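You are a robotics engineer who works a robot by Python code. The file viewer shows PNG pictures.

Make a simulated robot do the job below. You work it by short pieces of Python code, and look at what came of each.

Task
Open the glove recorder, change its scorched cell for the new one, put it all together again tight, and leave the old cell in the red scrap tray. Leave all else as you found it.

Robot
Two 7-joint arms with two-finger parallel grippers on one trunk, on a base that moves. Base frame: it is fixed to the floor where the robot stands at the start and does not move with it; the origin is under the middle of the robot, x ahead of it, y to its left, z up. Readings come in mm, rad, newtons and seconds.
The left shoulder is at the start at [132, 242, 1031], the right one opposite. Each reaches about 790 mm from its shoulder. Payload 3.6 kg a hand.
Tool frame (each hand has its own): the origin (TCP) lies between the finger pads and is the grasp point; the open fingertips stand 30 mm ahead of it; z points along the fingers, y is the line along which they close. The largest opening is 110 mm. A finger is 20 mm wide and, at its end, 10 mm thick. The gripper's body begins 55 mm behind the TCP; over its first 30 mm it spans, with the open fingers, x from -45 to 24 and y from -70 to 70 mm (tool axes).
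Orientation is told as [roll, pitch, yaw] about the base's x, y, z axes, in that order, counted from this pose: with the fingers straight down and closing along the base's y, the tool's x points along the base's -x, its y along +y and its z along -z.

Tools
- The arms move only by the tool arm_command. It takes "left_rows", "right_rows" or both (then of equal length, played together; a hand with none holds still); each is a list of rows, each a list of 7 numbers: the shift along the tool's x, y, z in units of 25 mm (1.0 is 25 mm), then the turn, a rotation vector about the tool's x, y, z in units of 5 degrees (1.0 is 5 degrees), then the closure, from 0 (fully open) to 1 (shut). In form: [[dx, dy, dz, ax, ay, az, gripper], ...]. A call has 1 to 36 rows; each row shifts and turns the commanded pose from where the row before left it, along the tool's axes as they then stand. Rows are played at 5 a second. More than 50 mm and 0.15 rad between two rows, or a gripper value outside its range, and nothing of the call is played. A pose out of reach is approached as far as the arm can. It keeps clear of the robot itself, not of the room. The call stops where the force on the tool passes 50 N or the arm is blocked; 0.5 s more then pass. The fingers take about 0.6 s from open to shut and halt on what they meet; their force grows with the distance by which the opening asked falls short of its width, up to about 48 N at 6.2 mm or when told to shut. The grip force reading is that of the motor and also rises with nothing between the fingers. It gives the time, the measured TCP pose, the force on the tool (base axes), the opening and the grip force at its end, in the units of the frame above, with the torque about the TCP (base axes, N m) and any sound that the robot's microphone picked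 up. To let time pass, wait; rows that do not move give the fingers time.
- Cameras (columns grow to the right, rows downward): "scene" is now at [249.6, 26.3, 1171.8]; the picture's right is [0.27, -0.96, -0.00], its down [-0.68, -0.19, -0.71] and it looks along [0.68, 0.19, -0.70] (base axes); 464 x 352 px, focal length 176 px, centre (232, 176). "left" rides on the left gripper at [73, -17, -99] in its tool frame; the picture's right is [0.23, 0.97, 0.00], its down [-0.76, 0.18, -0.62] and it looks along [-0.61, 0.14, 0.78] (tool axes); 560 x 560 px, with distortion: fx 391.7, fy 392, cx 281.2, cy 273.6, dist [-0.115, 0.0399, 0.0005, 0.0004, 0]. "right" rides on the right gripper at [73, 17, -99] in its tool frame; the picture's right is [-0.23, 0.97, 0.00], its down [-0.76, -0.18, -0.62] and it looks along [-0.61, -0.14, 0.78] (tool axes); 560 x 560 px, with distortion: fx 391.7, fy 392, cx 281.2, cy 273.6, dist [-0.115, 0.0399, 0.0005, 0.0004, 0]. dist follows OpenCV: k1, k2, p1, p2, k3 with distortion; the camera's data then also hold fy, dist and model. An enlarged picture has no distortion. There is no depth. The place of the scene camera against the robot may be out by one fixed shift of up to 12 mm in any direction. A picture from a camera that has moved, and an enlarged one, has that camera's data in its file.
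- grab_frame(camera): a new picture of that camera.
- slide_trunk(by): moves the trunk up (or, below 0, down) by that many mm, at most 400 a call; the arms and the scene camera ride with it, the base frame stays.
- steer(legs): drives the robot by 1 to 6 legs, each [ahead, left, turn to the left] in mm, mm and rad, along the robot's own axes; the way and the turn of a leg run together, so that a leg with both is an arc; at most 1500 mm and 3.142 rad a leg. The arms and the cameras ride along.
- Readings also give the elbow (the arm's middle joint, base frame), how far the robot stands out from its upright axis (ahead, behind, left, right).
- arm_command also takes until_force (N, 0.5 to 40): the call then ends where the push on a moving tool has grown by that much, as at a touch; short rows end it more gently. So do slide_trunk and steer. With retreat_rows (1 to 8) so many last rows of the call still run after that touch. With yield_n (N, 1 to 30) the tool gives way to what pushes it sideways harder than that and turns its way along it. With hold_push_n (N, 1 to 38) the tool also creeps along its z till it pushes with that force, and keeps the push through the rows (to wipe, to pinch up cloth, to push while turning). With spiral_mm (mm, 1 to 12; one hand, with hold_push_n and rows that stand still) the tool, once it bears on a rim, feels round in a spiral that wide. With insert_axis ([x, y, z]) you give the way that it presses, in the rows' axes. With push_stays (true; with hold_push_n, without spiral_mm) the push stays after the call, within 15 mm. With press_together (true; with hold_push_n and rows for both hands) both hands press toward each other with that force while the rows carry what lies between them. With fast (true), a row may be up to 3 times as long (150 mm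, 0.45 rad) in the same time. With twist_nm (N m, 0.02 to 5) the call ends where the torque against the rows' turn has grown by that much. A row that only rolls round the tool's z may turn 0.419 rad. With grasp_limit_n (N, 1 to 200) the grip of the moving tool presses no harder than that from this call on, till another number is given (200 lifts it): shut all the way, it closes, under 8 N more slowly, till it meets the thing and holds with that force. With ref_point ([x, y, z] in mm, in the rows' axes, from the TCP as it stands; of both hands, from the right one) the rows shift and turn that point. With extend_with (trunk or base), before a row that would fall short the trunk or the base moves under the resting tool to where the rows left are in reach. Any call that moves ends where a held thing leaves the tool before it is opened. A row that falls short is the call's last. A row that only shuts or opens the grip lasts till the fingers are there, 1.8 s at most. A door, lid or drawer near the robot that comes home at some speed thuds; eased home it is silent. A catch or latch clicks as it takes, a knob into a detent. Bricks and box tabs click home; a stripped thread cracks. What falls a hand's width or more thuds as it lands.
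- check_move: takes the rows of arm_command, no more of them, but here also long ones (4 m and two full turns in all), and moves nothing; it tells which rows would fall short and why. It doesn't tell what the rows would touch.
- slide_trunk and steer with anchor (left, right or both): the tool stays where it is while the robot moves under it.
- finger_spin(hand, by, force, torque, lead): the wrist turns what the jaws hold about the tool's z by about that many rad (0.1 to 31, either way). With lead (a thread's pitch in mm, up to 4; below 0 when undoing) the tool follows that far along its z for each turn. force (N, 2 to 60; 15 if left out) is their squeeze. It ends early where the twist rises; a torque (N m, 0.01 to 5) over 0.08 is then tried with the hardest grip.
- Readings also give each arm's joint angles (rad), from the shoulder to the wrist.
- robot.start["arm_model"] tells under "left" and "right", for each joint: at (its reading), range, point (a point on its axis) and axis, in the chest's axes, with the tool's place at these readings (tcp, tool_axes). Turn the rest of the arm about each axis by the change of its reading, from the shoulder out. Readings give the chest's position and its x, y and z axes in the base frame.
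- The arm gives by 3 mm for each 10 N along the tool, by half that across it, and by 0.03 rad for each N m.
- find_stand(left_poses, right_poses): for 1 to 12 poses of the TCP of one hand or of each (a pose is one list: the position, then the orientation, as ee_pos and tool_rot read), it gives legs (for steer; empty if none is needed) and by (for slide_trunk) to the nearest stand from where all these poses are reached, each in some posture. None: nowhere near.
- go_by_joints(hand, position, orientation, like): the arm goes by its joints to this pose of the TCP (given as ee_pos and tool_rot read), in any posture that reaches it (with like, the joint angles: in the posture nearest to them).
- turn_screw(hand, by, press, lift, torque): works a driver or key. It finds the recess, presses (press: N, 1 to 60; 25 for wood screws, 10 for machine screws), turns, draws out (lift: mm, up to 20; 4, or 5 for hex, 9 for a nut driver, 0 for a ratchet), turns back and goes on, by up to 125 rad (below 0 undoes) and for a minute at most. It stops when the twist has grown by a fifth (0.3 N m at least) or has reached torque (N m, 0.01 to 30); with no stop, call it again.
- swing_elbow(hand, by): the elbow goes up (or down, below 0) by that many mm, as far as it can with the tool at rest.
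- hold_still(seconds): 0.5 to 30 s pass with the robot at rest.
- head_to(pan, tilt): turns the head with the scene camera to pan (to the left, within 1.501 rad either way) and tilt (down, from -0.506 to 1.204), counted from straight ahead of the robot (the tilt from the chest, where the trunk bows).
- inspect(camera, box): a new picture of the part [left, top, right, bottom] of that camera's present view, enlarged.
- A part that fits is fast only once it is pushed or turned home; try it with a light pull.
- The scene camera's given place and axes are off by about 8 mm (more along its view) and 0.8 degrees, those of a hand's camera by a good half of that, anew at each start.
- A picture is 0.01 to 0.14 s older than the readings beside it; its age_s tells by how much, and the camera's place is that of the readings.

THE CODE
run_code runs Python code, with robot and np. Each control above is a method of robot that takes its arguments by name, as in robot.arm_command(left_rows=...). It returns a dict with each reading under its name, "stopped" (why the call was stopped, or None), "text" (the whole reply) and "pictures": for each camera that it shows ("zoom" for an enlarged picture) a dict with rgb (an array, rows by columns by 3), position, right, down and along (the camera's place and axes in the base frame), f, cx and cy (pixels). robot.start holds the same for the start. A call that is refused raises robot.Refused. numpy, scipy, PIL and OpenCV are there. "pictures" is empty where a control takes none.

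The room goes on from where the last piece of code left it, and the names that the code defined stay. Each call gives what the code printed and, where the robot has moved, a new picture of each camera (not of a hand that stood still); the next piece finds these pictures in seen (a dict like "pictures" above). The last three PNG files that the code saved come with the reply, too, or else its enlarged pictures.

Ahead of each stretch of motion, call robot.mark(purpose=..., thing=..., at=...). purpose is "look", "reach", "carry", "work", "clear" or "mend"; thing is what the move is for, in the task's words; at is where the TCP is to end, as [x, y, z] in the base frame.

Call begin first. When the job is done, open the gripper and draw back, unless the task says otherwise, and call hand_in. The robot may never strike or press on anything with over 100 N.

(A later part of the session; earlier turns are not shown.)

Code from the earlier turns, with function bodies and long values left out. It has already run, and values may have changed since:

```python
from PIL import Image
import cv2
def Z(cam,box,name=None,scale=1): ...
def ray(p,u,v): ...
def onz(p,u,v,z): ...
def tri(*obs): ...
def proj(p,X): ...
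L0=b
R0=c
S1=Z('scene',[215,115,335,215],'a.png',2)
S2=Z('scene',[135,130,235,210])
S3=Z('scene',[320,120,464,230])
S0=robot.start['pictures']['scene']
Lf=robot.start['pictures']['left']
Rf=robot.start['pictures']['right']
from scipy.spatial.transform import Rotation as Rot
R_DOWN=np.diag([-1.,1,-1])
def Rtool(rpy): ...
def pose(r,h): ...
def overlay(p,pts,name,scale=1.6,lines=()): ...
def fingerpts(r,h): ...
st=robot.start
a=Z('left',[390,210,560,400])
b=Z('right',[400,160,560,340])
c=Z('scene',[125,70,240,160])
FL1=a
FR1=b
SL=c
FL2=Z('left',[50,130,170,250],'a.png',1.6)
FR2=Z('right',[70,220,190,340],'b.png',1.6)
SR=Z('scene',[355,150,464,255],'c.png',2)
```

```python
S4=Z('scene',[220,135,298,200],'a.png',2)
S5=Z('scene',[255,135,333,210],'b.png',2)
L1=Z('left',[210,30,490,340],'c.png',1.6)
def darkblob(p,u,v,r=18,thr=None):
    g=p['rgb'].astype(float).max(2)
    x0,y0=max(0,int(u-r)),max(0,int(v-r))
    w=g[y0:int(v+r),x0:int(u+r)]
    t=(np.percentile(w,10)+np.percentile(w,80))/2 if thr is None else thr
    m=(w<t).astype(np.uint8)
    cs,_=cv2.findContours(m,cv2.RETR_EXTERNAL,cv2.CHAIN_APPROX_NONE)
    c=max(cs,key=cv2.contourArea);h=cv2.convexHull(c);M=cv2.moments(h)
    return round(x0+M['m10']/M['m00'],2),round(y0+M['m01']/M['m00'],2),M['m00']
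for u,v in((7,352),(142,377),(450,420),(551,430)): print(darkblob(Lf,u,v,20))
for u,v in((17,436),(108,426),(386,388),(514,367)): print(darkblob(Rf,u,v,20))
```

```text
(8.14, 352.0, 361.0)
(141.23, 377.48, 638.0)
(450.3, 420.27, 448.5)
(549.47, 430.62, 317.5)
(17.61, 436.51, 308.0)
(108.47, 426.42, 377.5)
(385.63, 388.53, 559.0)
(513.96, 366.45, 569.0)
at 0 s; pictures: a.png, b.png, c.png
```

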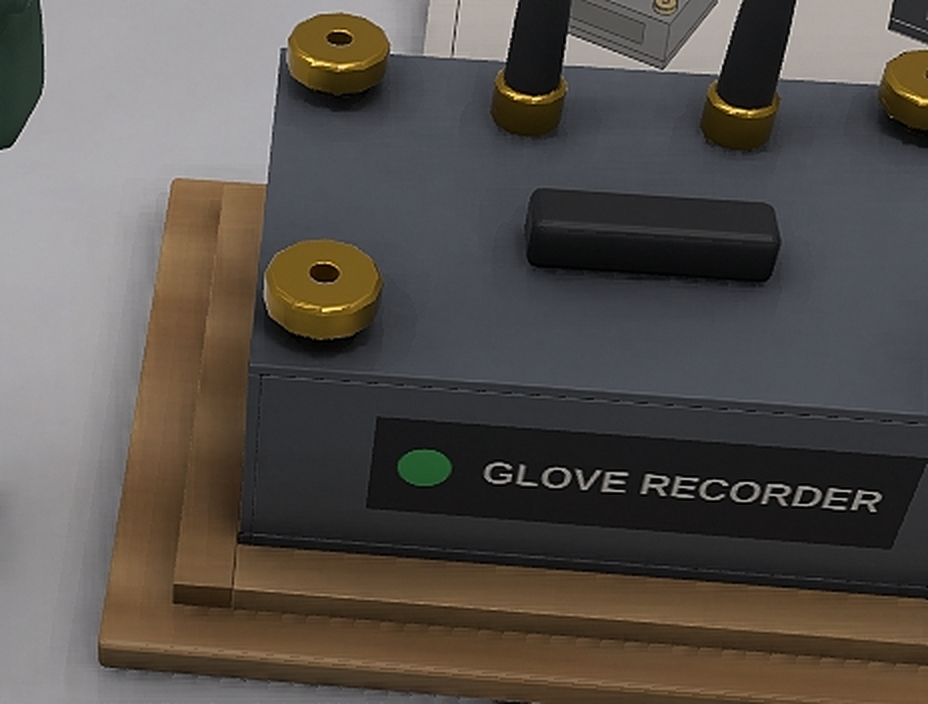

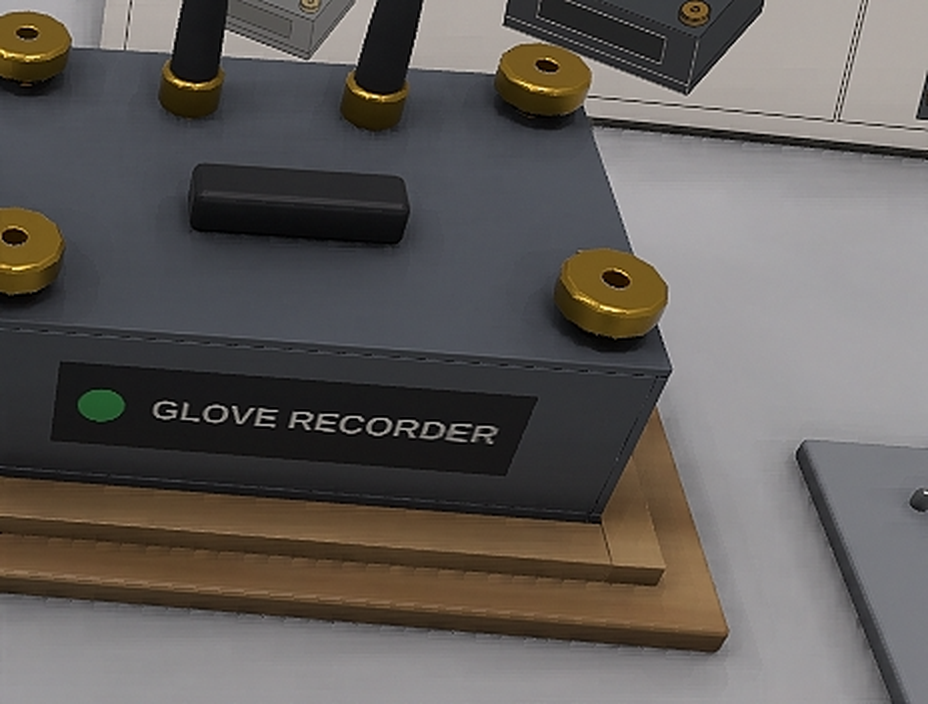

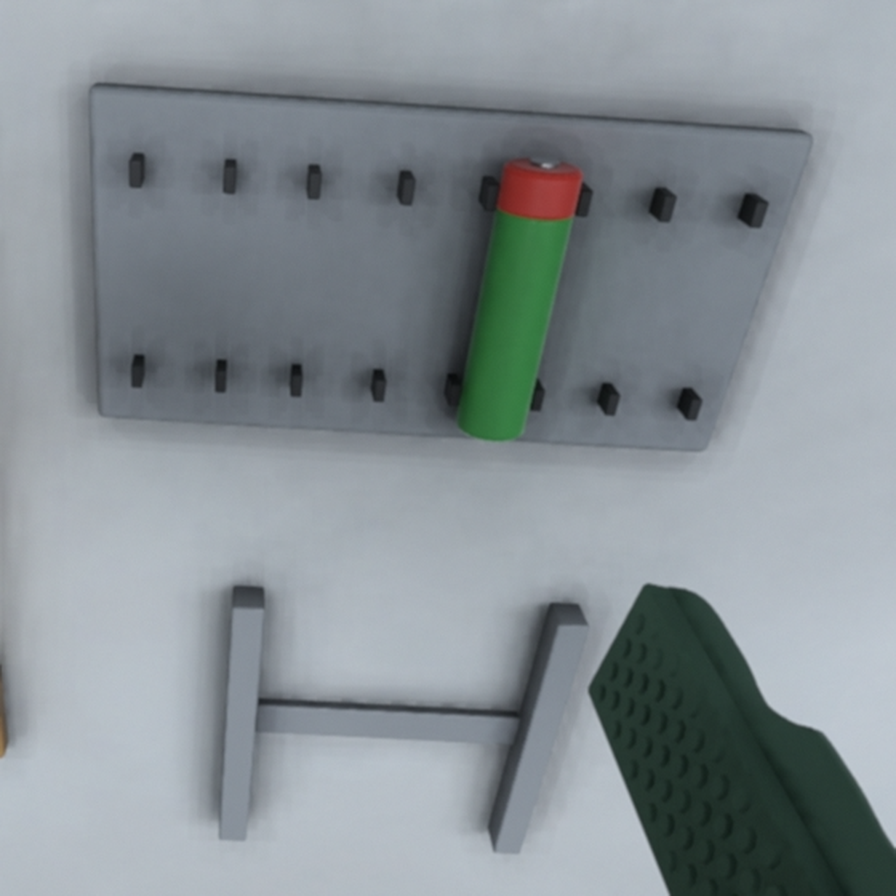

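```python
from scipy.optimize import least_squares
# nominal mounts in tool frame
def mount(h):
    s=1 if h=='left' else -1
    along=np.array([-0.6053,0.1422*s,0.7832]);right=np.array([0.227*s,0.9739,0.0])
    along/=np.linalg.norm(along);right-=along*(right@along);right/=np.linalg.norm(right)
    return dict(position=np.array([73.,-17.*s,-99.]),right=right,down=np.cross(along,right),along=along)
PAR={};PRI={}
def par(n,v,s=None):
    PAR[n]=float(v)
    if s is not None: PRI[n]=(float(v),s)
for c in('left','right','scene'):
    for i in range(3):
        par(f'{c}_t{i}',0,3 if c!='scene' else 7); par(f'{c}_r{i}',0,0.005 if c!='scene' else 0.009)
def corr(p,c,Q=None):
    Q=Q or PAR
    C=np.array([p['right'],p['down'],p['along']]).T
    t=np.array([Q[f'{c}_t{i}'] for i in range(3)]);r=np.array([Q[f'{c}_r{i}'] for i in range(3)])
    C2=C@Rot.from_rotvec(r).as_matrix()
    q=dict(p);q['position']=p['position']+C@t;q['right'],q['down'],q['along']=C2.T
    return q
def intool(p,h):
    q=dict(p);q.update(mount(h));return q
OBS=[]
def ob(p,c,fn,u,v,sc=1,sig=0.4,tag=''):
    # sig in native-camera px
    k=p['f']/(176.3 if c=='scene' else 391.7)
    OBS.append(({kk:vv for kk,vv in p.items() if kk!='rgb'},c,fn,np.array([u/sc,v/sc]),sig*k,tag))
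def fr(Q,n,u,v,z):
    a=Q[n+'a'];return np.array([Q[n+'x']+u*np.cos(a)-v*np.sin(a),Q[n+'y']+u*np.sin(a)+v*np.cos(a),z])
def rect(n,k,su,sv): return lambda Q: fr(Q,n,su*Q[k+'u'],sv*Q[k+'v'],Q[k+'z'])
for n,x,y in(('D',620,10),('P',635,-265),('K',520,235),('H',635,255)):
    par(n+'x',x);par(n+'y',y);par(n+'a',0.18)
for k,u,v,z in(('nut',50,75,900),('cov',62,88,885),('jig',90,115,820),('frm',75,100,826),('plt',45,110,815),('rck',40,80,815),('hst',40,45,820)):
    par(k+'u',u);par(k+'v',v);par(k+'z',z)
par('pegu',28);par('pegv',55);par('pegz',822)
par('tipx',9.7,0.5);par('tipy',0.2,0.4);par('tipz',29.8,0.4)
par('scx',24);par('scz',-62);par('scy1',58);par('scy2',35)
def tip(sx,sy,g): return lambda Q: np.array([sx*Q['tipx'],sy*(g/2+Q['tipy']),Q['tipz']])
def screw(i): return lambda Q: np.array([Q['scx'],[-Q['scy1'],-Q['scy2'],Q['scy2'],Q['scy1']][i],Q['scz']])
def world(fn,r,h):
    P,R=pose(r,h);return lambda Q:P+R@fn(Q)
# tool-fixed
ob(intool(FL1,'left'),'left',tip(1,1,110),198,93,1.6,.5,'tipL');ob(intool(FL1,'left'),'left',tip(-1,1,110),103,267,1.6,.5,'tipL')
ob(intool(FL2,'left'),'left',tip(1,-1,110),617,290,1.6,.5,'tipL');ob(intool(FL2,'left'),'left',tip(-1,-1,110),621,624,1.6,.5,'tipL')
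ob(intool(FR1,'right'),'right',tip(1,1,110),114,100,1.6,.5,'tipR');ob(intool(FR1,'right'),'right',tip(-1,1,110),119,326,1.6,.7,'tipR')
ob(intool(FR2,'right'),'right',tip(1,-1,110),491,143,1.6,.5,'tipR');ob(intool(FR2,'right'),'right',tip(-1,-1,110),638,406,1.6,.5,'tipR')
for i,(u,v) in enumerate(((6.5,352.5),(141.9,378),(450.8,420.8),(551.5,431))): ob(intool(Lf,'left'),'left',screw(i),u,v,1,[1.5,.7,.7,1.5][i],'scrL')
for i,(u,v) in enumerate(((18.1,437),(109,426.9),(386.1,389),(514.5,367))): ob(intool(Rf,'right'),'right',screw(i),u,v,1,.7,'scrR')
for i,(u,v) in zip((3,2,1,0),((162,186),(254,197),(487,227),(587,238))): ob(SL,'scene',world(screw(i),st,'left'),u,v,2,.5,'scrS')
ob(SL,'scene',world(tip(1,1,110),st,'left'),289,540,2,.6,'tipS');ob(SL,'scene',world(tip(-1,1,110),st,'left'),326,502,2,.6,'tipS')
ob(SR,'scene',world(tip(1,1,110),st,'right'),366,643,2,1.2,'tipS')
# device
for p,k,su,sv,u,v in((S4,'nut',1,1,340,38),(S4,'nut',-1,1,324,272),(S5,'nut',1,-1,547,66),(S5,'nut',-1,-1,616,279),
  (S4,'cov',-1,1,250,364),(S4,'cov',1,1,281,48),(S5,'cov',-1,-1,672,368),(S4,'jig',-1,1,99,645),(S4,'jig',1,1,172,178),(S5,'jig',-1,-1,729,633),
  (S4,'frm',-1,1,174,585),(S4,'frm',1,1,222,183),(S5,'frm',-1,-1,665,569)):
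    ob(p,'scene',rect('D',k,su,sv),u,v,2,.12 if k=='nut' else .25,k+'S')
for k,su,sv,u,v in(('nut',1,1,366,813),('jig',-1,1,579,124),('jig',1,1,638,738),('frm',-1,1,499,193),('frm',1,1,573,722),('cov',1,1,458,820)):
    ob(L0,'left',rect('D',k,su,sv),u,v,1.6,.6,k+'L')
for k,su,sv,u,v in(('jig',-1,-1,721,249),('frm',-1,-1,787,283)):
    ob(R0,'right',rect('D',k,su,sv),u,v,1.6,1.,k+'R')
# pegs
def peg(row,j): return lambda Q: fr(Q,'P',row*Q['pegu'],(1.5-j)*Q['pegv'],Q['pegz'])
for row,j,u,v in((-1,0,531,314),(-1,1,396,358),(-1,2,269,398),(-1,3,149,437),(1,0,589,419),(1,1,462,457),(1,2,342,492),(1,3,228,526)):
    ob(R0,'right',peg(row,j),u,v,1.6,.5,'pegR')
for row,j,u,v in((-1,0,172,369),(-1,1,318,381),(1,0,118,251),(1,1,251,262),(1,2,386,272)):
    ob(SR,'scene',peg(row,j),u,v,2,.25,'pegS')
for su,sv,u,v in((-1,1,577,226),(-1,-1,57,404),(1,1,673,429)): ob(R0,'right',rect('P','plt',su,sv),u,v,1.6,1,'pltR')
for su,sv,u,v in((-1,1,110,428),(-1,-1,727,481),(1,1,30,213)): ob(SR,'scene',rect('P','plt',su,sv),u,v,2,.4,'pltS')
# rack, stand
for su,sv,u,v in((-1,-1,90,87),(-1,1,813,134),(1,-1,99,416),(1,1,707,451)): ob(L1,'left',rect('K','rck',su,sv),u,v,1.6,.8,'rckL')
for su,sv,u,v in((-1,-1,683,632),(-1,1,96,582),(1,-1,728,429),(1,1,206,388)): ob(S2,'scene',rect('K','rck',su,sv),u,v,2,.3,'rckS')
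for su,sv,u,v in((-1,-1,232,607),(-1,1,588,625),(1,-1,219,839),(1,1,519,853)): ob(L1,'left',rect('H','hst',su,sv),u,v,1.6,.8,'hstL')
for su,sv,u,v in((-1,-1,640,288),(-1,1,322,265),(1,-1,689,118),(1,1,412,100)): ob(S2,'scene',rect('H','hst',su,sv),u,v,2,.3,'hstS')
SOFT=[lambda Q:(Q['pltz']-Q['rckz'])/1.0]
def solve(show=True):
    names=list(PAR);x0=np.array([PAR[n] for n in names])
    def res(x):
        Q=dict(zip(names,x));o=[]
        for p,c,fn,uv,s,tag in OBS: o+=list((proj(corr(p,c,Q),fn(Q))-uv)/s)
        o+=[(Q[n]-m)/s for n,(m,s) in PRI.items()]+[f(Q) for f in SOFT]
        return np.array(o)
    r=least_squares(res,x0,x_scale='jac',loss='soft_l1',f_scale=2)
    PAR.update(zip(names,r.x));sd=np.sqrt(np.diag(np.linalg.pinv(r.jac.T@r.jac)))
    e=res(r.x)
    if show:
        print('cost',r.cost,len(e))
        print('; '.join(f'{n}={PAR[n]:.4f}±{s:.4f}' if (n[-1]=='a' or '_r' in n) else f'{n}={PAR[n]:.1f}±{s:.1f}' for n,s in zip(names,sd)))
        print([(i,o[5],e[2*i:2*i+2].round(1).tolist()) for i,o in enumerate(OBS) if np.abs(e[2*i:2*i+2]).max()>2])
solve()
```

```text
cost 31.885670985044282 180
left_t0=1.4±0.3; left_r0=0.0039±0.0025; left_t1=-0.5±0.4; left_r1=-0.0069±0.0016; left_t2=0.7±0.8; left_r2=-0.0046±0.0013; right_t0=2.3±0.3; right_r0=-0.0019±0.0023; right_t1=-4.3±0.4; right_r1=0.0037±0.0020; right_t2=-5.2±0.8; right_r2=0.0105±0.0014; scene_t0=0.8±1.0; scene_r0=-0.0114±0.0028; scene_t1=-5.5±1.1; scene_r1=0.0083±0.0020; scene_t2=-5.3±0.7; scene_r2=-0.0018±0.0014; Dx=625.6±1.0; Dy=11.1±0.4; Da=0.1681±0.0021; Px=605.3±1.6; Py=-255.8±1.0; Pa=0.1711±0.0032; Kx=511.0±0.7; Ky=235.4±0.6; Ka=0.1730±0.0029; Hx=652.6±2.0; Hy=269.8±1.1; Ha=0.1740±0.0049; nutu=46.0±0.3; nutv=74.1±0.2; nutz=908.7±1.2; covu=61.7±0.5; covv=88.9±0.4; covz=894.6±1.3; jigu=90.1±0.4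; jigv=120.4±0.4; jigz=827.1±1.5; frmu=77.0±0.4; frmv=103.7±0.4; frmz=836.3±1.5; pltu=51.3±0.5; pltv=99.9±0.6; pltz=825.4±1.6; rcku=39.7±0.3; rckv=85.0±0.4; rckz=825.5±1.5; hstu=49.9±0.6; hstv=54.9±0.5; hstz=832.2±2.4; pegu=27.8±0.2; pegv=49.6±0.3; pegz=831.4±1.6; tipx=9.7±0.1; tipy=0.3±0.3; tipz=29.8±0.4; scx=22.6±0.5; scz=-63.3±0.7; scy1=45.8±0.4; scy2=25.2±0.2
[(5, 'tipR', [0.1, -2.4]), (8, 'scrL', [-2.4, 0.9])]
at 0 s; pictures: none, as the robot has not moved
```

```python
def dev(X):
    a=PAR['Da'];d=np.array(X,float)-[PAR['Dx'],PAR['Dy'],0]
    return np.array([d[0]*np.cos(a)+d[1]*np.sin(a),-d[0]*np.sin(a)+d[1]*np.cos(a),d[2]])
def W(u,v,z): return fr(PAR,'D',u,v,z)
def onu(p,px,py,u):
    o,d=ray(p,px,py);a=PAR['Da'];n=np.array([np.cos(a),np.sin(a),0]);return o+d*((W(u,0,0)-o)@n)/(d@n)
s4=corr(S4,'scene');s1=corr(S1,'scene');s3=corr(S3,'scene');s0=corr(S0,'scene')
print('handle bottom front',dev(onz(s4,526/2,266/2,894.6)),dev(onz(s4,773/2,282/2,894.6)))
uf=dev(onz(s4,526/2,266/2,894.6))[0]
T=dev(onu(s4,650/2,230/2,uf));print('handle top front',T,'top back',dev(onz(s4,650/2,194/2,T[2])))
print('nut edges',dev(onz(s4,264/2,276/2,907.7)),dev(onz(s4,383/2,282/2,907.7)))
print('nut front top,bottom',dev(onu(s4,320/2,311/2,-58)),dev(onu(s4,320/2,339/2,-58)))
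print('ant base',dev(onz(s4,527/2,113/2,895)),dev(onz(s4,738/2,127/2,895)))
ua=dev(onz(s4,527/2,113/2,895))[0]
print('ant top',dev(onu(s1,415/2,74/2,ua)),dev(onu(s1,565/2,83/2,ua)))
print('sheet BR',dev(onz(s3,414/2,229/2,820)))
print('sheet top',dev(onu(s0,418,48,260)),dev(onu(s0,266,42,260)))
for u,v in((470,86),(700,90),(570,190),(835,195)): print('tray rim',dev(onz(s3,u/2,v/2,850)))
print('tray foot',dev(onz(s3,545/2,234/2,820)),dev(onz(s3,775/2,240/2,820)))
for u,v in((12,199),(200,220),(455,242),(128,104),(420,120)): print('table',dev(onz(s0,u,v,820)))
for n in 'PKH': print(n,dev([PAR[n+'x'],PAR[n+'y'],0]))
a=PAR['Da']
lp=[list(W(u,v,z))+[0,0,a] for u,v,z in((0,0,930),(0,0,1030),(70,250,880),(-75,260,850),(0,450,880))]
rp=[list(W(u,v,z))+[0,0,a] for u,v,z in((46,74,925),(46,-74,925),(-37,-330,860),(0,50,860),(230,-440,880))]
print(robot.find_stand(left_poses=lp,right_poses=rp)['text'])
print(robot.find_stand(left_poses=lp,right_poses=rp[:4])['text'])
```

```text
handle bottom front [-21.75  27.49 894.6 ] [-21.33 -28.8  894.6 ]
handle top front [-21.75   1.5  907.53] top back [ -8.46   0.51 907.53]
nut edges [-47.31  87.03 907.7 ] [-46.51  61.04 907.7 ]
nut front top,bottom [-58.    74.31 908.08] [-58.    73.8  900.03]
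ant base [ 38.23  25.51 895.  ] [ 38.04 -27.1  895.  ]
ant top [ 38.23  25.82 955.22] [ 38.23 -26.58 955.04]
sheet BR [ 130.24 -372.47  820.  ]
sheet top [ 260.   -365.41 1086.83] [ 260.     42.66 1091.19]
tray rim [ 222.98 -428.1   850.  ]
tray rim [ 232.77 -551.67  850.  ]
tray rim [ 128.89 -426.36  850.  ]
tray rim [ 138.81 -553.28  850.  ]
tray foot [ 133.26 -437.17  820.  ] [ 140.9  -551.24  820.  ]
table [-154.43  651.06  820.  ]
table [-163.73  168.88  820.  ]
table [-159.19 -377.51  820.  ]
table [410.76 649.44 820.  ]
table [ 401.97 -648.59  820.  ]
P [ -64.62 -259.79    0.  ]
K [-75.42 240.23   0.  ]
H [ 69.9  250.48   0.  ]
legs: [[375.0, -150.0, 0.0], [0.0, 0.0, 0.262]]
by: 200.0
legs: [[225.0, 75.0, 0.0]]
by: 200.0
at 0 s; pictures: scene
```

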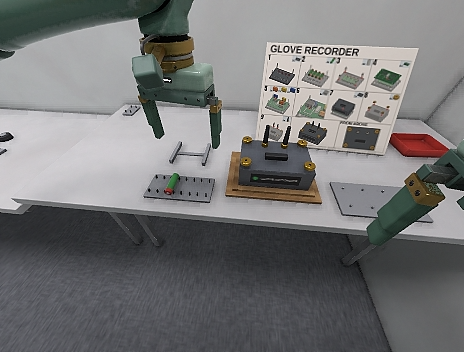

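```python
def Rz(yaw): return Rtool([0,0,yaw])
def row_between(P0,R0,P1,R1,g):
    return list(R0.T@(P1-P0)/25)+list(Rot.from_matrix(R0.T@R1).as_rotvec()/np.radians(5))+[g]
def emul(h,stand,poses):
    # stand: (u,v,heading) ; poses list of (u,v,z,yawrel)
    B=W(stand[0],stand[1],0);hd=stand[2]
    M=Rot.from_euler('z',-hd).as_matrix()
    P0,R0=pose(st,h);rows=[]
    for u,v,z,y in poses:
        P=M@(W(u,v,z)-B);R=M@Rz(PAR['Da']+y)
        rows.append(row_between(P0,R0,P,R,0));P0,R0=P,R
    return robot.check_move(**{h+'_rows':rows})
print(dev([-2,2,0]))
print('legs',dev(onz(s0,160,245,0)),dev(onz(s0,345,264,0)))
RP=[(46,74,990,0),(46,74,927,0),(46,-74,927,0),(-46,74,927,0),(-46,-74,927,0),(-92,-185,858,0),(-37,-335,858,0),(0,50,960,0),(0,50,860,0),(170,-490,950,0),(170,-490,860,0)]
LP=[(-15,0,1000,0),(-15,0,928,0),(-15,0,1050,0),(0,450,1000,0),(0,450,855,0),(0,0,900,0),(70,250,880,0),(-75,260,858,0)]
for stand in((-500,0,a),(-450,0,a),(-400,0,a)):
    print(stand);print(emul('right',stand,RP)['text']);print(emul('left',stand,LP)['text'])
```

```text
[-620.24   95.97    0.  ]
legs [ 86.94 603.71   0.  ] [  89.44 -603.43    0.  ]
(-500, 0, np.float64(0.16805951036331476))
right hand would fall short: row 10, 11 (row 10: joint 7 at its end (1 is at the shoulder); short by 221.0 mm and 0.0 rad; another posture of the arm reaches the last pose; with extend_with the robot looks for a place from which the rows are in reach)
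every row is in reach
(-450, 0, np.float64(0.16805951036331476))
right hand would fall short: row 6, 10, 11 (row 6: joint 4 at its end (1 is at the shoulder); short by 13.0 mm and 0.0 rad; another posture of the arm reaches the last pose; with extend_with the robot looks for a place from which the rows are in reach)
every row is in reach
(-400, 0, np.float64(0.16805951036331476))
right hand would fall short: row 6, 7, 8, 10, 11 (row 6: joint 4 at its end (1 is at the shoulder); short by 79.0 mm and 0.0 rad; another posture of the arm reaches the last pose; with extend_with the robot looks for a place from which the rows are in reach)
left hand would fall short: row 4, 8 (row 4: joint 5 at its end (1 is at the shoulder); short by 305.0 mm and 0.017 rad; the last pose is in reach with the trunk moved by 100.0 mm; with extend_with the robot looks for a place from which the rows are in reach)
at 0 s; pictures: scene
```

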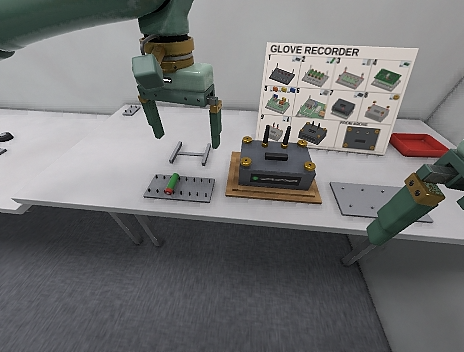

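```python
d=np.radians
RP=[(-46,-74,990,d(-60)),(-46,-74,927,d(-90)),(-46,-74,990,d(-90)),(-37,-185,900,d(-90)),(-37,-185,858,d(-90)),(46,74,990,d(-90)),(46,74,927,d(-90)),(46,74,927,d(0)),(46,74,990,d(-90)),(-37,-335,990,d(-90)),(-37,-335,858,d(-90)),(0,50,960,d(-20)),(0,50,860,0),(0,50,960,0),(175,-485,950,d(-45)),(175,-485,860,d(-45))]
LP=[(0,280,1010,d(-90)),(-15,0,1000,d(-90)),(-15,0,928,d(-90)),(-15,0,1050,d(-90)),(0,450,1000,d(-90)),(0,450,855,d(-90)),(0,450,1000,d(-90)),(0,0,1000,0),(0,0,900,0),(70,250,960,0),(70,250,880,0),(-75,260,960,d(-90)),(-75,260,858,d(-180)),(0,0,960,d(-90)),(0,0,860,0)]
for stand in((-490,-40,a),(-480,-40,a),(-500,-50,a)):
    print(stand)
    for h,Pp in(('right',RP),('left',LP)):
        try: print(emul(h,stand,Pp)['text'])
        except Exception as e: print(e)
```

```text
(-490, -40, np.float64(0.16805951036331476))
right hand would fall short: row 6, 7, 8, 9, 13, 14 (row 6: the arm would meet the other arm; short by 25.0 mm and 0.0 rad; another posture of the arm reaches the last pose; with extend_with the robot looks for a place from which the rows are in reach)
every row is in reach
(-480, -40, np.float64(0.16805951036331476))
right hand would fall short: row 6, 7, 8, 9, 13, 14 (row 6: the arm would meet the other arm; short by 24.0 mm and 0.0 rad; another posture of the arm reaches the last pose; with extend_with the robot looks for a place from which the rows are in reach)
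every row is in reach
(-500, -50, np.float64(0.16805951036331476))
right hand would fall short: row 6, 7, 8, 9, 13, 14 (row 6: the arm would meet the other arm; short by 35.0 mm and 0.0 rad; another posture of the arm reaches the last pose; with extend_with the robot looks for a place from which the rows are in reach)
every row is in reach
at 0 s; pictures: scene
```

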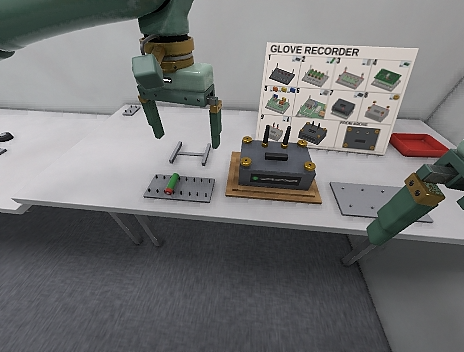

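```python
LOG=[]
def show(r,hs=('left','right')):
    LOG.append({k:v for k,v in r.items() if k!='pictures'})
    global last; last=r
    print('t',r.get('t'),'stopped:',r.get('stopped'))
    for h in hs:
        if h+'_ee_pos' in r:
            print(h,'dev',dev(r[h+'_ee_pos']).round(1),'rot',np.round(np.degrees(np.array(r[h+'_tool_rot'])-[0,0,PAR['Da']]),2),'F',r[h+'_force'],'T',r[h+'_wrist_torque'],'gap',r[h+'_finger_gap'],'gf',r[h+'_grasp_force'],'q',np.round(r[h+'_joint angles'],2))
    known=('t:','left_','right_','trunk travel','robot x','stands out','chest','head pan')
    ex=[l for l in r['text'].split('\n') if not l.startswith(known)]
    if ex: print(' | '.join(ex))
B=W(-490,-40,0);x0,y0,h0=st['robot x, y, heading'];th=a-h0
dd=Rot.from_euler('z',-h0).apply(B-[x0,y0,0])[:2]
V=np.array([[np.sin(th),-(1-np.cos(th))],[1-np.cos(th),np.sin(th)]])/th
leg=list(np.linalg.solve(V,dd))+[th];print(B,leg)
robot.mark(purpose='reach',thing='glove recorder',at=list(B+Rot.from_euler('z',a).apply([381,-164,1024])))
r=robot.steer(legs=[[float(x) for x in leg]]);show(r);print(r['text'])
```

```text
[ 149.15 -110.27    0.  ] [np.float64(141.62573251666123), np.float64(-124.65120578324161), np.float64(0.16905951036331476)]
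t 2.8 stopped: None
left dev [  24.4  147.  1007.8] rot [0.06 0.11 0.05] F [-0.5, -0.3, -0.2] T [0.0, -0.01, -0.01] gap 109.9 gf 0.1 q [ 2.34  0.73 -1.62  1.79  2.71 -2.16  1.85]
right dev [-110.2 -204.6 1024.1] rot [ 0.    0.11 -0.  ] F [-1.3, 0.2, 0.2] T [0.01, 0.03, -0.01] gap 110.1 gf 0.0 q [ 2.31  0.78 -1.33  2.23 -1.79  2.24 -2.39]
t: 2.8
left_ee_pos: [625.0, 160.1, 1007.8]
left_tool_rot: [0.001, 0.002, 0.169]
left_force: [-0.5, -0.3, -0.2]
left_wrist_torque: [0.0, -0.01, -0.01]
left_finger_gap: 109.9
left_grasp_force: 0.1
left_joint angles: [2.337, 0.726, -1.616, 1.794, 2.71, -2.162, 1.848]
left_elbow: [434.5, 370.8, 1142.4]
right_ee_pos: [551.1, -209.0, 1024.1]
right_tool_rot: [0.0, 0.002, 0.168]
right_force: [-1.3, 0.2, 0.2]
right_wrist_torque: [0.01, 0.03, -0.01]
right_finger_gap: 110.1
right_grasp_force: 0.0
right_joint angles: [2.314, 0.775, -1.328, 2.227, -1.789, 2.241, -2.386]
right_elbow: [570.4, -484.8, 1136.3]
trunk travel left (down, up): [-150.0, 613.0]
robot x, y, heading: [148.2, -116.0, 0.172]
stands out: [569.0, 299.0, 492.0, 507.0]
chest position: [262.3, -93.2, 1036.6]
chest axes: [[0.9362, 0.1598, -0.313], [-0.1683, 0.9857, -0.0004], [0.3085, 0.0531, 0.9497]]
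head pan, tilt: [0.272, 0.78]
at 3 s; pictures: scene, right, left
```

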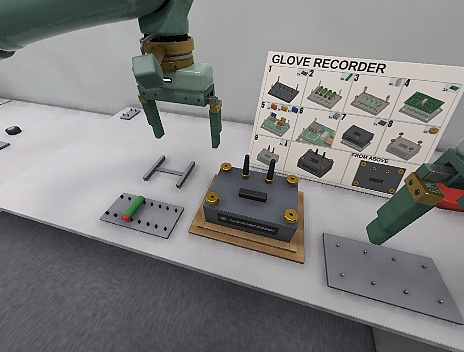

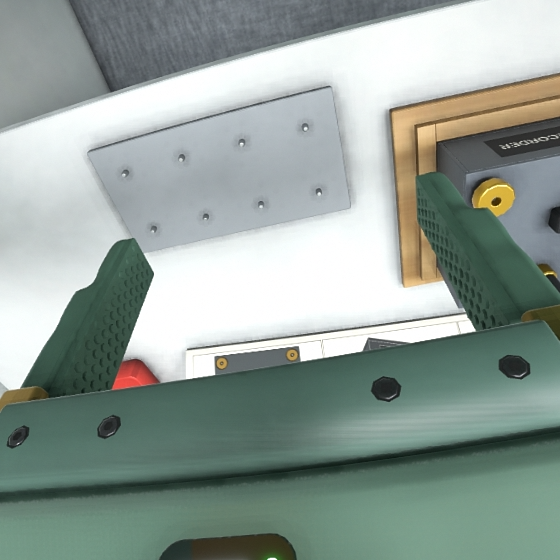

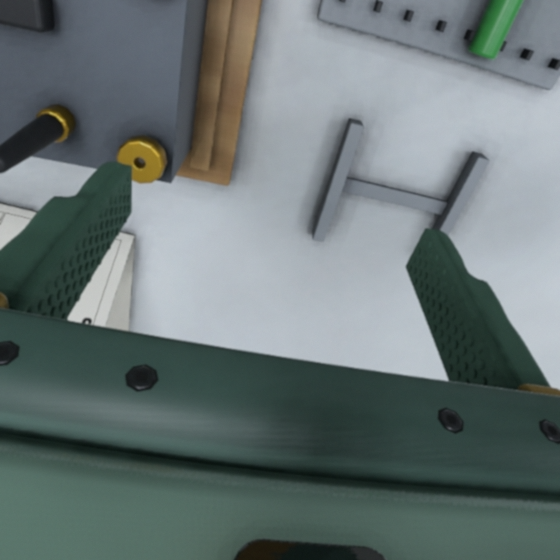

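```python
def modelpts():
    pts=[rect('D',k,su,sv)(PAR) for k in('nut','cov','jig','frm') for su in(1,-1) for sv in(1,-1)]
    pts+=[peg(r_,j)(PAR) for r_ in(1,-1) for j in range(4)]
    pts+=[rect(n,k,su,sv)(PAR) for n,k in(('P','plt'),('K','rck'),('H','hst')) for su in(1,-1) for sv in(1,-1)]
    return pts
def ZO(cam,box,name,sc=None,pts=None):
    p=Z(cam,box);sc=sc or (2 if cam=='scene' else 1.6)
    overlay(corr(p,cam),modelpts() if pts is None else pts,name,sc);return p
for h in('left','right'):
    P,R=pose(last,h);p=seen[h];print(h,R.T@(p['position']-P),(R.T@np.array([p['right'],p['down'],p['along']]).T).T.round(4).tolist())
R2=ZO('right',[370,80,560,300],'a.png');R3=ZO('right',[80,50,360,290],'b.png');L2=ZO('left',[20,20,260,220],'c.png')
```

```text
left [ 73.48 -17.93 -99.17] [[0.2278, 0.9737, 0.0013], [-0.7613, 0.1789, -0.6232], [-0.607, 0.1409, 0.782]]
right [ 72.68  18.18 -98.75] [[-0.2268, 0.974, -0.0001], [-0.7613, -0.1772, -0.6237], [-0.6075, -0.1414, 0.7816]]
at 3 s; pictures: a.png, b.png, c.png
```

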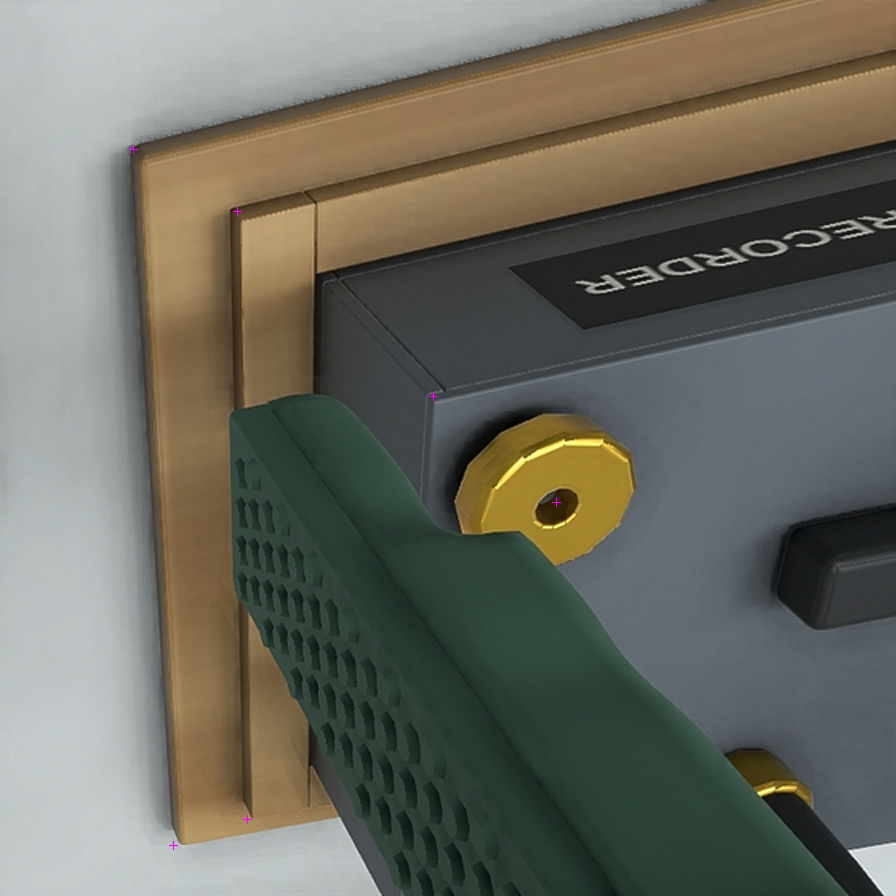

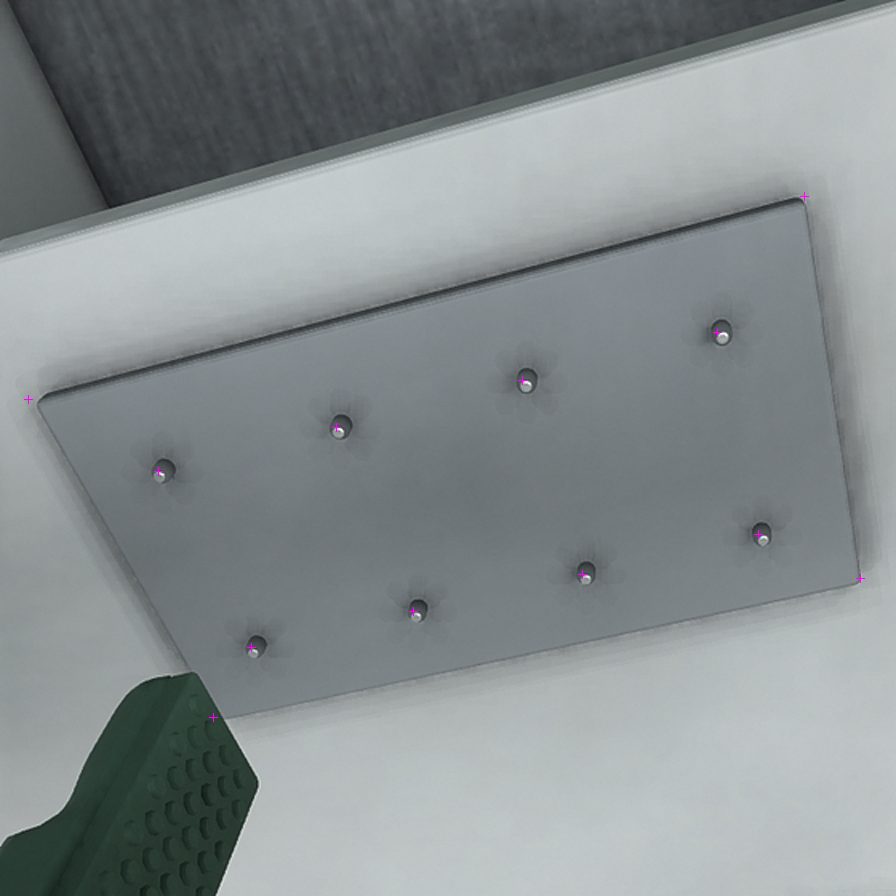

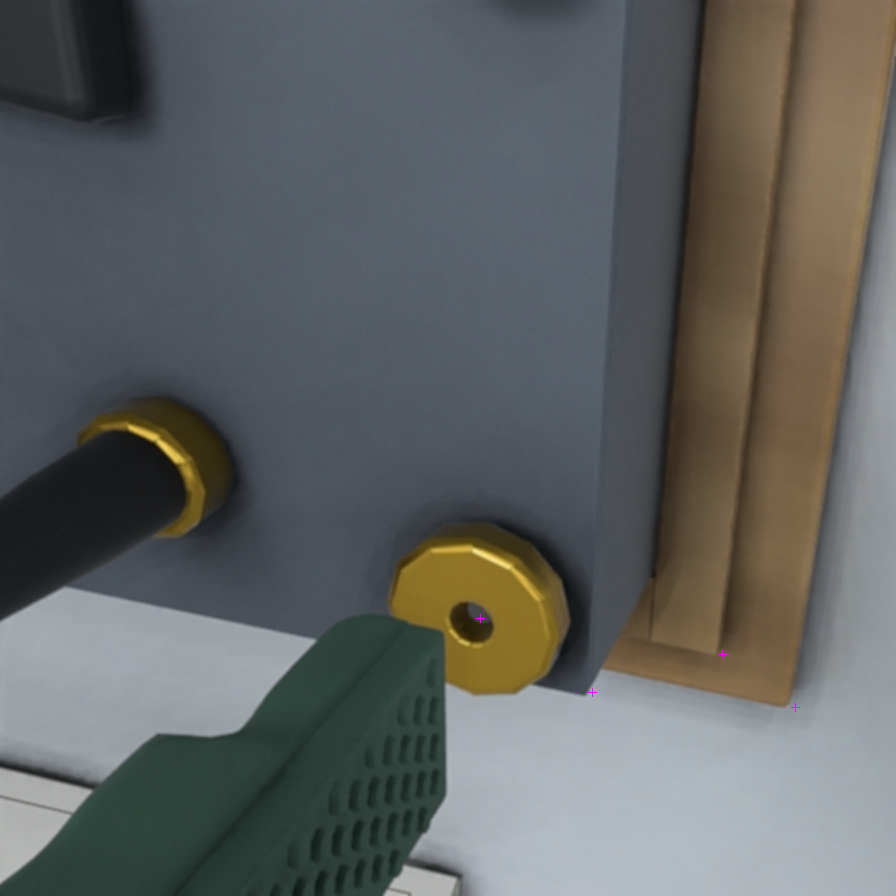

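```python
for k,su,sv,u,v,s in(('nut',-1,-1,557,507,.3),('jig',-1,-1,137,152,.7),('jig',1,-1,180,845,.7),('frm',-1,-1,240,219,.6),('frm',1,-1,251,818,.6),('cov',-1,-1,432,401,.6)):
    ob(R2,'right',rect('D',k,su,sv),u,v,1.6,s,k+'R2')
for row,j,u,v in((-1,0,722.5,337),(-1,1,526,385.5),(-1,2,339,432),(-1,3,160,476),(1,0,763.5,540),(1,1,586,579),(1,2,416.5,616.5),(1,3,253.5,653)):
    ob(R3,'right',peg(row,j),u,v,1.6,.3,'pegR3')
for su,sv,u,v in((-1,1,805,201),(-1,-1,37,404),(1,1,860,582)): ob(R3,'right',rect('P','plt',su,sv),u,v,1.6,1.2,'pltR3')
for k,su,sv,u,v,s in(('nut',1,1,471,622,.3),('jig',1,1,790,706,.7),('frm',1,1,718,654,.7),('cov',1,1,587,695,.6)):
    ob(L2,'left',rect('D',k,su,sv),u,v,1.6,s,k+'L2')
solve()
S6=ZO('scene',[195,150,310,250],'a.png');S7=ZO('scene',[315,225,464,330],'b.png');L3=ZO('left',[290,0,560,260],'c.png')
```

```text
cost 67.48651992489431 222
left_t0=1.4±0.2; left_r0=-0.0013±0.0018; left_t1=-1.2±0.4; left_r1=-0.0066±0.0013; left_t2=0.7±0.8; left_r2=-0.0047±0.0012; right_t0=2.1±0.2; right_r0=-0.0059±0.0016; right_t1=-5.0±0.4; right_r1=0.0056±0.0014; right_t2=-5.4±0.8; right_r2=0.0074±0.0011; scene_t0=2.4±0.7; scene_r0=-0.0060±0.0022; scene_t1=-3.8±0.9; scene_r1=0.0054±0.0015; scene_t2=-4.3±0.7; scene_r2=-0.0038±0.0010; Dx=626.3±0.4; Dy=11.3±0.2; Da=0.1685±0.0015; Px=607.7±0.5; Py=-255.1±0.4; Pa=0.1755±0.0016; Kx=512.0±0.5; Ky=235.6±0.5; Ka=0.1739±0.0028; Hx=653.3±1.8; Hy=270.1±1.0; Ha=0.1759±0.0048; nutu=46.2±0.2; nutv=73.7±0.2; nutz=909.1±0.9; covu=61.9±0.3; covv=88.6±0.2; covz=894.9±0.9; jigu=90.1±0.3; jigv=119.9±0.3; jigz=827.7±1.1; frmu=76.9±0.2; frmv=103.4±0.3; frmz=836.9±1.0; pltu=51.5±0.4; pltv=99.8±0.4; pltz=825.0±1.1; rcku=39.8±0.3; rckv=85.1±0.4; rckz=825.2±1.2; hstu=50.1±0.5; hstv=54.9±0.5; hstz=832.9±2.1; pegu=28.0±0.1; pegv=50.0±0.1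; pegz=831.4±1.0; tipx=9.8±0.1; tipy=0.3±0.3; tipz=29.8±0.4; scx=22.7±0.5; scz=-62.9±0.7; scy1=46.1±0.3; scy2=25.3±0.2
[(4, 'tipR', [0.1, 2.6]), (8, 'scrL', [-2.9, 1.1]), (32, 'jigS', [1.2, 2.2]), (37, 'jigL', [-3.9, 1.0]), (39, 'frmL', [-2.3, 1.2]), (81, 'jigR2', [-2.5, 0.6]), (96, 'nutL2', [4.5, 0.1])]
at 3 s; pictures: a.png, b.png, c.png
```

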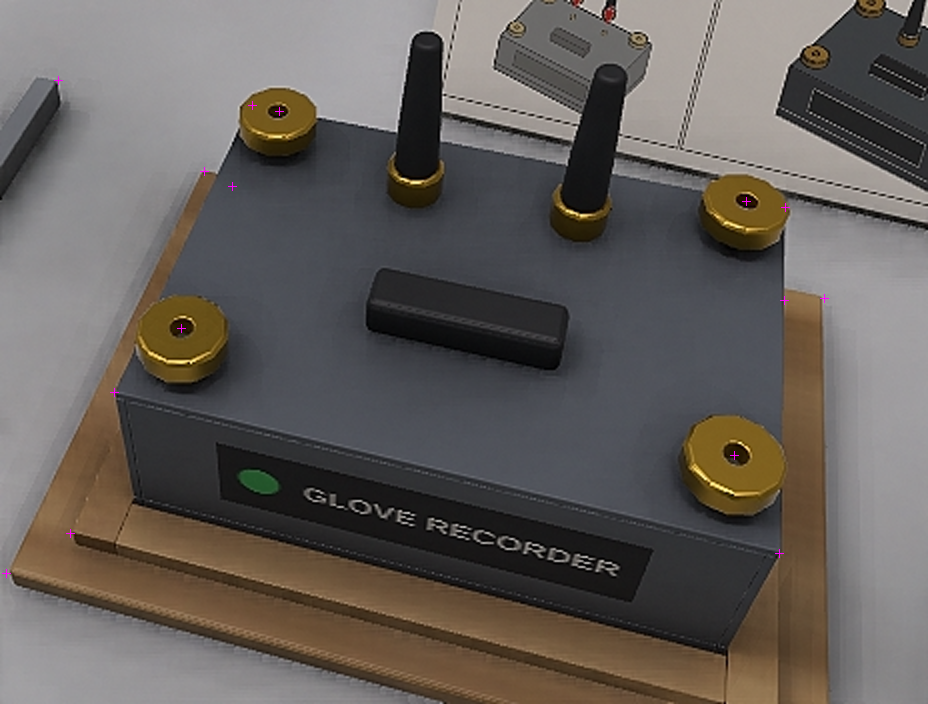

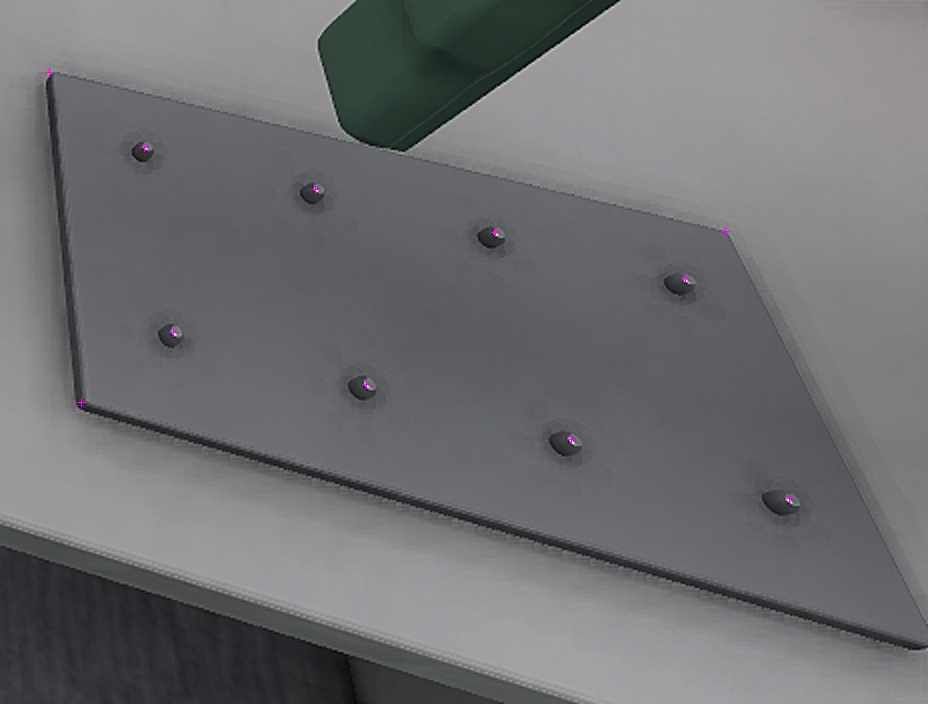

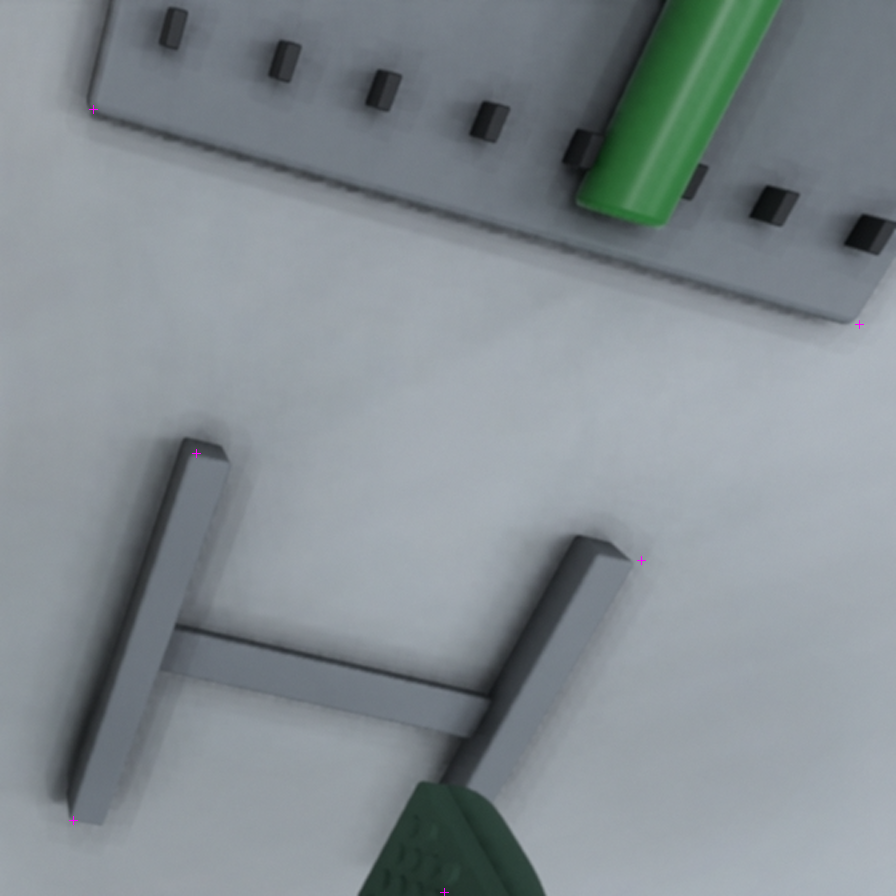

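```python
for su,sv,u,v in((1,1,279,111),(-1,1,182,328),(1,-1,747,201),(-1,-1,737,453)): ob(S6,'scene',rect('D','nut',su,sv),u,v,2,.12,'nutS6')
for k,su,sv,u,v in(('cov',-1,1,116,393),('cov',-1,-1,781,551),('jig',1,-1,823,296),('jig',-1,1,10,572),('frm',-1,1,74,534)): ob(S6,'scene',rect('D',k,su,sv),u,v,2,.3,k+'S6')
for row,j,u,v in((1,0,147,148),(1,1,318,189),(1,2,498,234),(1,3,689,280),(-1,0,175,332),(-1,1,370,385),(-1,2,575,440),(-1,3,793,499)): ob(S7,'scene',peg(row,j),u,v,2,.25,'pegS7')
for n,k,su,sv,u,v in(('K','rck',1,-1,92,111),('K','rck',1,1,855,323),('H','hst',-1,-1,192,455),('H','hst',-1,1,633,562),('H','hst',1,-1,73,819)): ob(L3,'left',rect(n,k,su,sv),u,v,1.6,.8,k+'L3')
def pkey(p,c):
    if abs(p['position'][2]+99)<1e-6: return None
    return 'n_'+c+'_%.0f_%.0f_%.0f'%tuple(p['position'])
def corrn(p,c,Q):
    q=corr(p,c,Q);k=pkey(p,c)
    if k and k+'x' in Q:
        q['position']=q['position']+[Q[k+'x'],Q[k+'y'],Q[k+'z']]
    return q
def solve(show=True):
    for p,c,*_ in OBS:
        k=pkey(p,c)
        if k and k+'x' not in PAR:
            for s in'xyz': par(k+s,0,0.5)
    names=list(PAR);x0=np.array([PAR[n] for n in names])
    def res(x):
        Q=dict(zip(names,x));o=[];cache={}
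        for p,c,fn,uv,s,tag in OBS:
            kk=(c,tuple(p['position']),p['f'],p['cx'],p['cy'])
            if kk not in cache: cache[kk]=corrn(p,c,Q)
            o+=list((proj(cache[kk],fn(Q))-uv)/s)
        o+=[(Q[n]-m)/s for n,(m,s) in PRI.items()]+[f(Q) for f in SOFT]
        return np.array(o)
    r=least_squares(res,x0,x_scale='jac',loss='soft_l1',f_scale=2)
    PAR.update(zip(names,r.x));sd=np.sqrt(np.diag(np.linalg.pinv(r.jac.T@r.jac)))
    e=res(r.x)
    if show:
        print('cost',r.cost,len(e))
        print('; '.join(f'{n}={PAR[n]:.4f}±{s:.4f}' if (n[-1]=='a' or '_r' in n) else f'{n}={PAR[n]:.1f}±{s:.1f}' for n,s in zip(names,sd) if not n.startswith('n_')))
        print({n[2:-1]:np.round([PAR[n[:-1]+s] for s in 'xyz'],1).tolist() for n in names if n.startswith('n_') and n[-1]=='x'})
        print([(i,o[5],e[2*i:2*i+2].round(1).tolist()) for i,o in enumerate(OBS) if np.abs(e[2*i:2*i+2]).max()>2])
solve()

# ---- motion helpers
CMD={h:pose(last,h) for h in('left','right')}
GRIP={'left':0.,'right':0.}
def G(gap): return float(np.clip(1-gap/110.,0,1))
def plan(h,wps,speed=180,wspeed=0.6,blend=25,minrows=2):
    """wps: list of (P, yaw_abs or None, closure or None). Rounded corners, eased ends; yaw and grip change along the legs."""
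    P0,R0=CMD[h]
    e=Rot.from_matrix(R0@R_DOWN.T).as_euler('xyz');tilt0=e[:2];y0=e[2]
    y0=y0+2*np.pi*np.round((YAW[h]-y0)/(2*np.pi))
    S=[np.r_[P0,y0,GRIP[h],tilt0]]
    for P,y,g in wps:
        S.append(np.r_[P,S[-1][3] if y is None else y,S[-1][4] if g is None else g,0,0])
    S=np.array(S)
    seg=np.array([max(np.linalg.norm(b[:3]-a_[:3])/speed,abs(b[3]-a_[3])/wspeed,abs(b[4]-a_[4])*0.7,1e-3) for a_,b in zip(S[:-1],S[1:])])
    T=np.r_[0,np.cumsum(seg)];dt=0.01
    tt=np.arange(0,T[-1]+dt,dt);X=np.array([np.interp(tt,T,S[:,i]) for i in range(7)]).T
    w=max(3,int(2*blend/speed/dt));Xp=np.vstack([np.repeat(X[:1],w,0),X,np.repeat(S[-1:],w,0)])
    X=np.array([np.convolve(Xp[:,i],np.ones(w)/w,'valid') for i in range(7)]).T
    n=max(minrows,int(np.ceil(len(X)*dt/0.2)))
    idx=np.linspace(0,len(X)-1,n+1)[1:]
    X=np.array([np.interp(idx,np.arange(len(X)),X[:,i]) for i in range(7)]).T
    rows=[];Pp,Rp=P0,R0
    for x in X:
        R=Rtool([x[5],x[6],x[3]]);rows.append([float(t) for t in row_between(Pp,Rp,x[:3],R,float(np.clip(x[4],0,1)))]);Pp,Rp=x[:3],R
    return rows,(Pp,Rp),float(X[-1][3]),float(np.clip(X[-1][4],0,1))
YAW={h:last[h+'_tool_rot'][2] for h in CMD}
def go(left=None,right=None,check=True,dry=False,pk={},**kw):
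    pl={h:plan(h,w,**pk) for h,w in(('left',left),('right',right)) if w}
    n=max(len(p[0]) for p in pl.values())
    args={h+'_rows':p[0]+[[0,0,0,0,0,0,p[3]]]*(n-len(p[0])) for h,p in pl.items()}
    if check or dry:
        t=robot.check_move(**args)['text']
        if dry: print(n,'rows',t);return
        if 'every row is in reach' not in t: print('NOT MOVED',t);raise RuntimeError('reach')
    r=robot.arm_command(**args,**kw)
    for h,p in pl.items():
        CMD[h]=p[1];YAW[h]=p[2];GRIP[h]=p[3]
    show(r,list(pl))
    for h in pl:
        P,R=pose(r,h);print(' err',h,(dev(P)-dev(CMD[h][0])).round(1))
    return r
def A(deg): return PAR['Da']+np.radians(deg)
go(left=[(W(-10,300,1010),A(-90),G(45))],right=[(W(-46,-74,985),A(-90),G(45))],dry=True)
```

```text
cost 49.77979181445159 284
left_t0=1.2±0.2; left_r0=0.0024±0.0021; left_t1=-0.7±0.4; left_r1=-0.0056±0.0014; left_t2=0.7±0.8; left_r2=-0.0052±0.0013; right_t0=2.5±0.3; right_r0=-0.0044±0.0018; right_t1=-4.6±0.4; right_r1=0.0025±0.0016; right_t2=-5.3±0.8; right_r2=0.0108±0.0011; scene_t0=1.4±0.7; scene_r0=-0.0076±0.0019; scene_t1=-4.3±0.8; scene_r1=0.0077±0.0014; scene_t2=-4.5±0.8; scene_r2=-0.0033±0.0010; Dx=626.4±0.6; Dy=11.1±0.3; Da=0.1703±0.0015; Px=606.8±0.8; Py=-255.9±0.6; Pa=0.1714±0.0016; Kx=511.7±0.6; Ky=235.1±0.5; Ka=0.1754±0.0024; Hx=652.9±1.0; Hy=269.5±0.7; Ha=0.1764±0.0037; nutu=46.1±0.2; nutv=74.0±0.2; nutz=908.9±0.9; covu=61.8±0.3; covv=88.8±0.2; covz=894.6±1.0; jigu=90.0±0.3; jigv=120.0±0.3; jigz=827.3±1.1; frmu=76.8±0.3; frmv=103.6±0.3; frmz=836.4±1.1; pltu=51.4±0.4; pltv=99.8±0.4; pltz=825.4±1.2; rcku=39.7±0.2; rckv=84.8±0.3; rckz=825.7±1.1; hstu=49.7±0.4; hstv=54.6±0.3; hstz=832.8±1.3; pegu=28.0±0.1; pegv=50.0±0.1; pegz=831.9±1.1; tipx=9.7±0.1; tipy=0.4±0.3; tipz=29.8±0.4; scx=22.4±0.5; scz=-63.0±0.7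; scy1=46.2±0.3; scy2=25.4±0.2
{'scene_250_26_1172': [0.0, -0.1, 0.2], 'left_440_172_1108': [0.7, -0.4, -0.1], 'right_306_-146_1123': [0.2, 0.6, 0.6], 'right_477_-203_1123': [-0.5, -0.6, 0.4], 'left_556_130_1107': [-0.1, 0.7, -0.3], 'scene_392_-44_1172': [-0.0, 0.1, -0.1]}
[(5, 'tipR', [-0.0, -2.5]), (8, 'scrL', [-2.7, 0.8]), (37, 'jigL', [-3.0, 0.9])]
15 rows every row is in reach
at 3 s; pictures: scene
```

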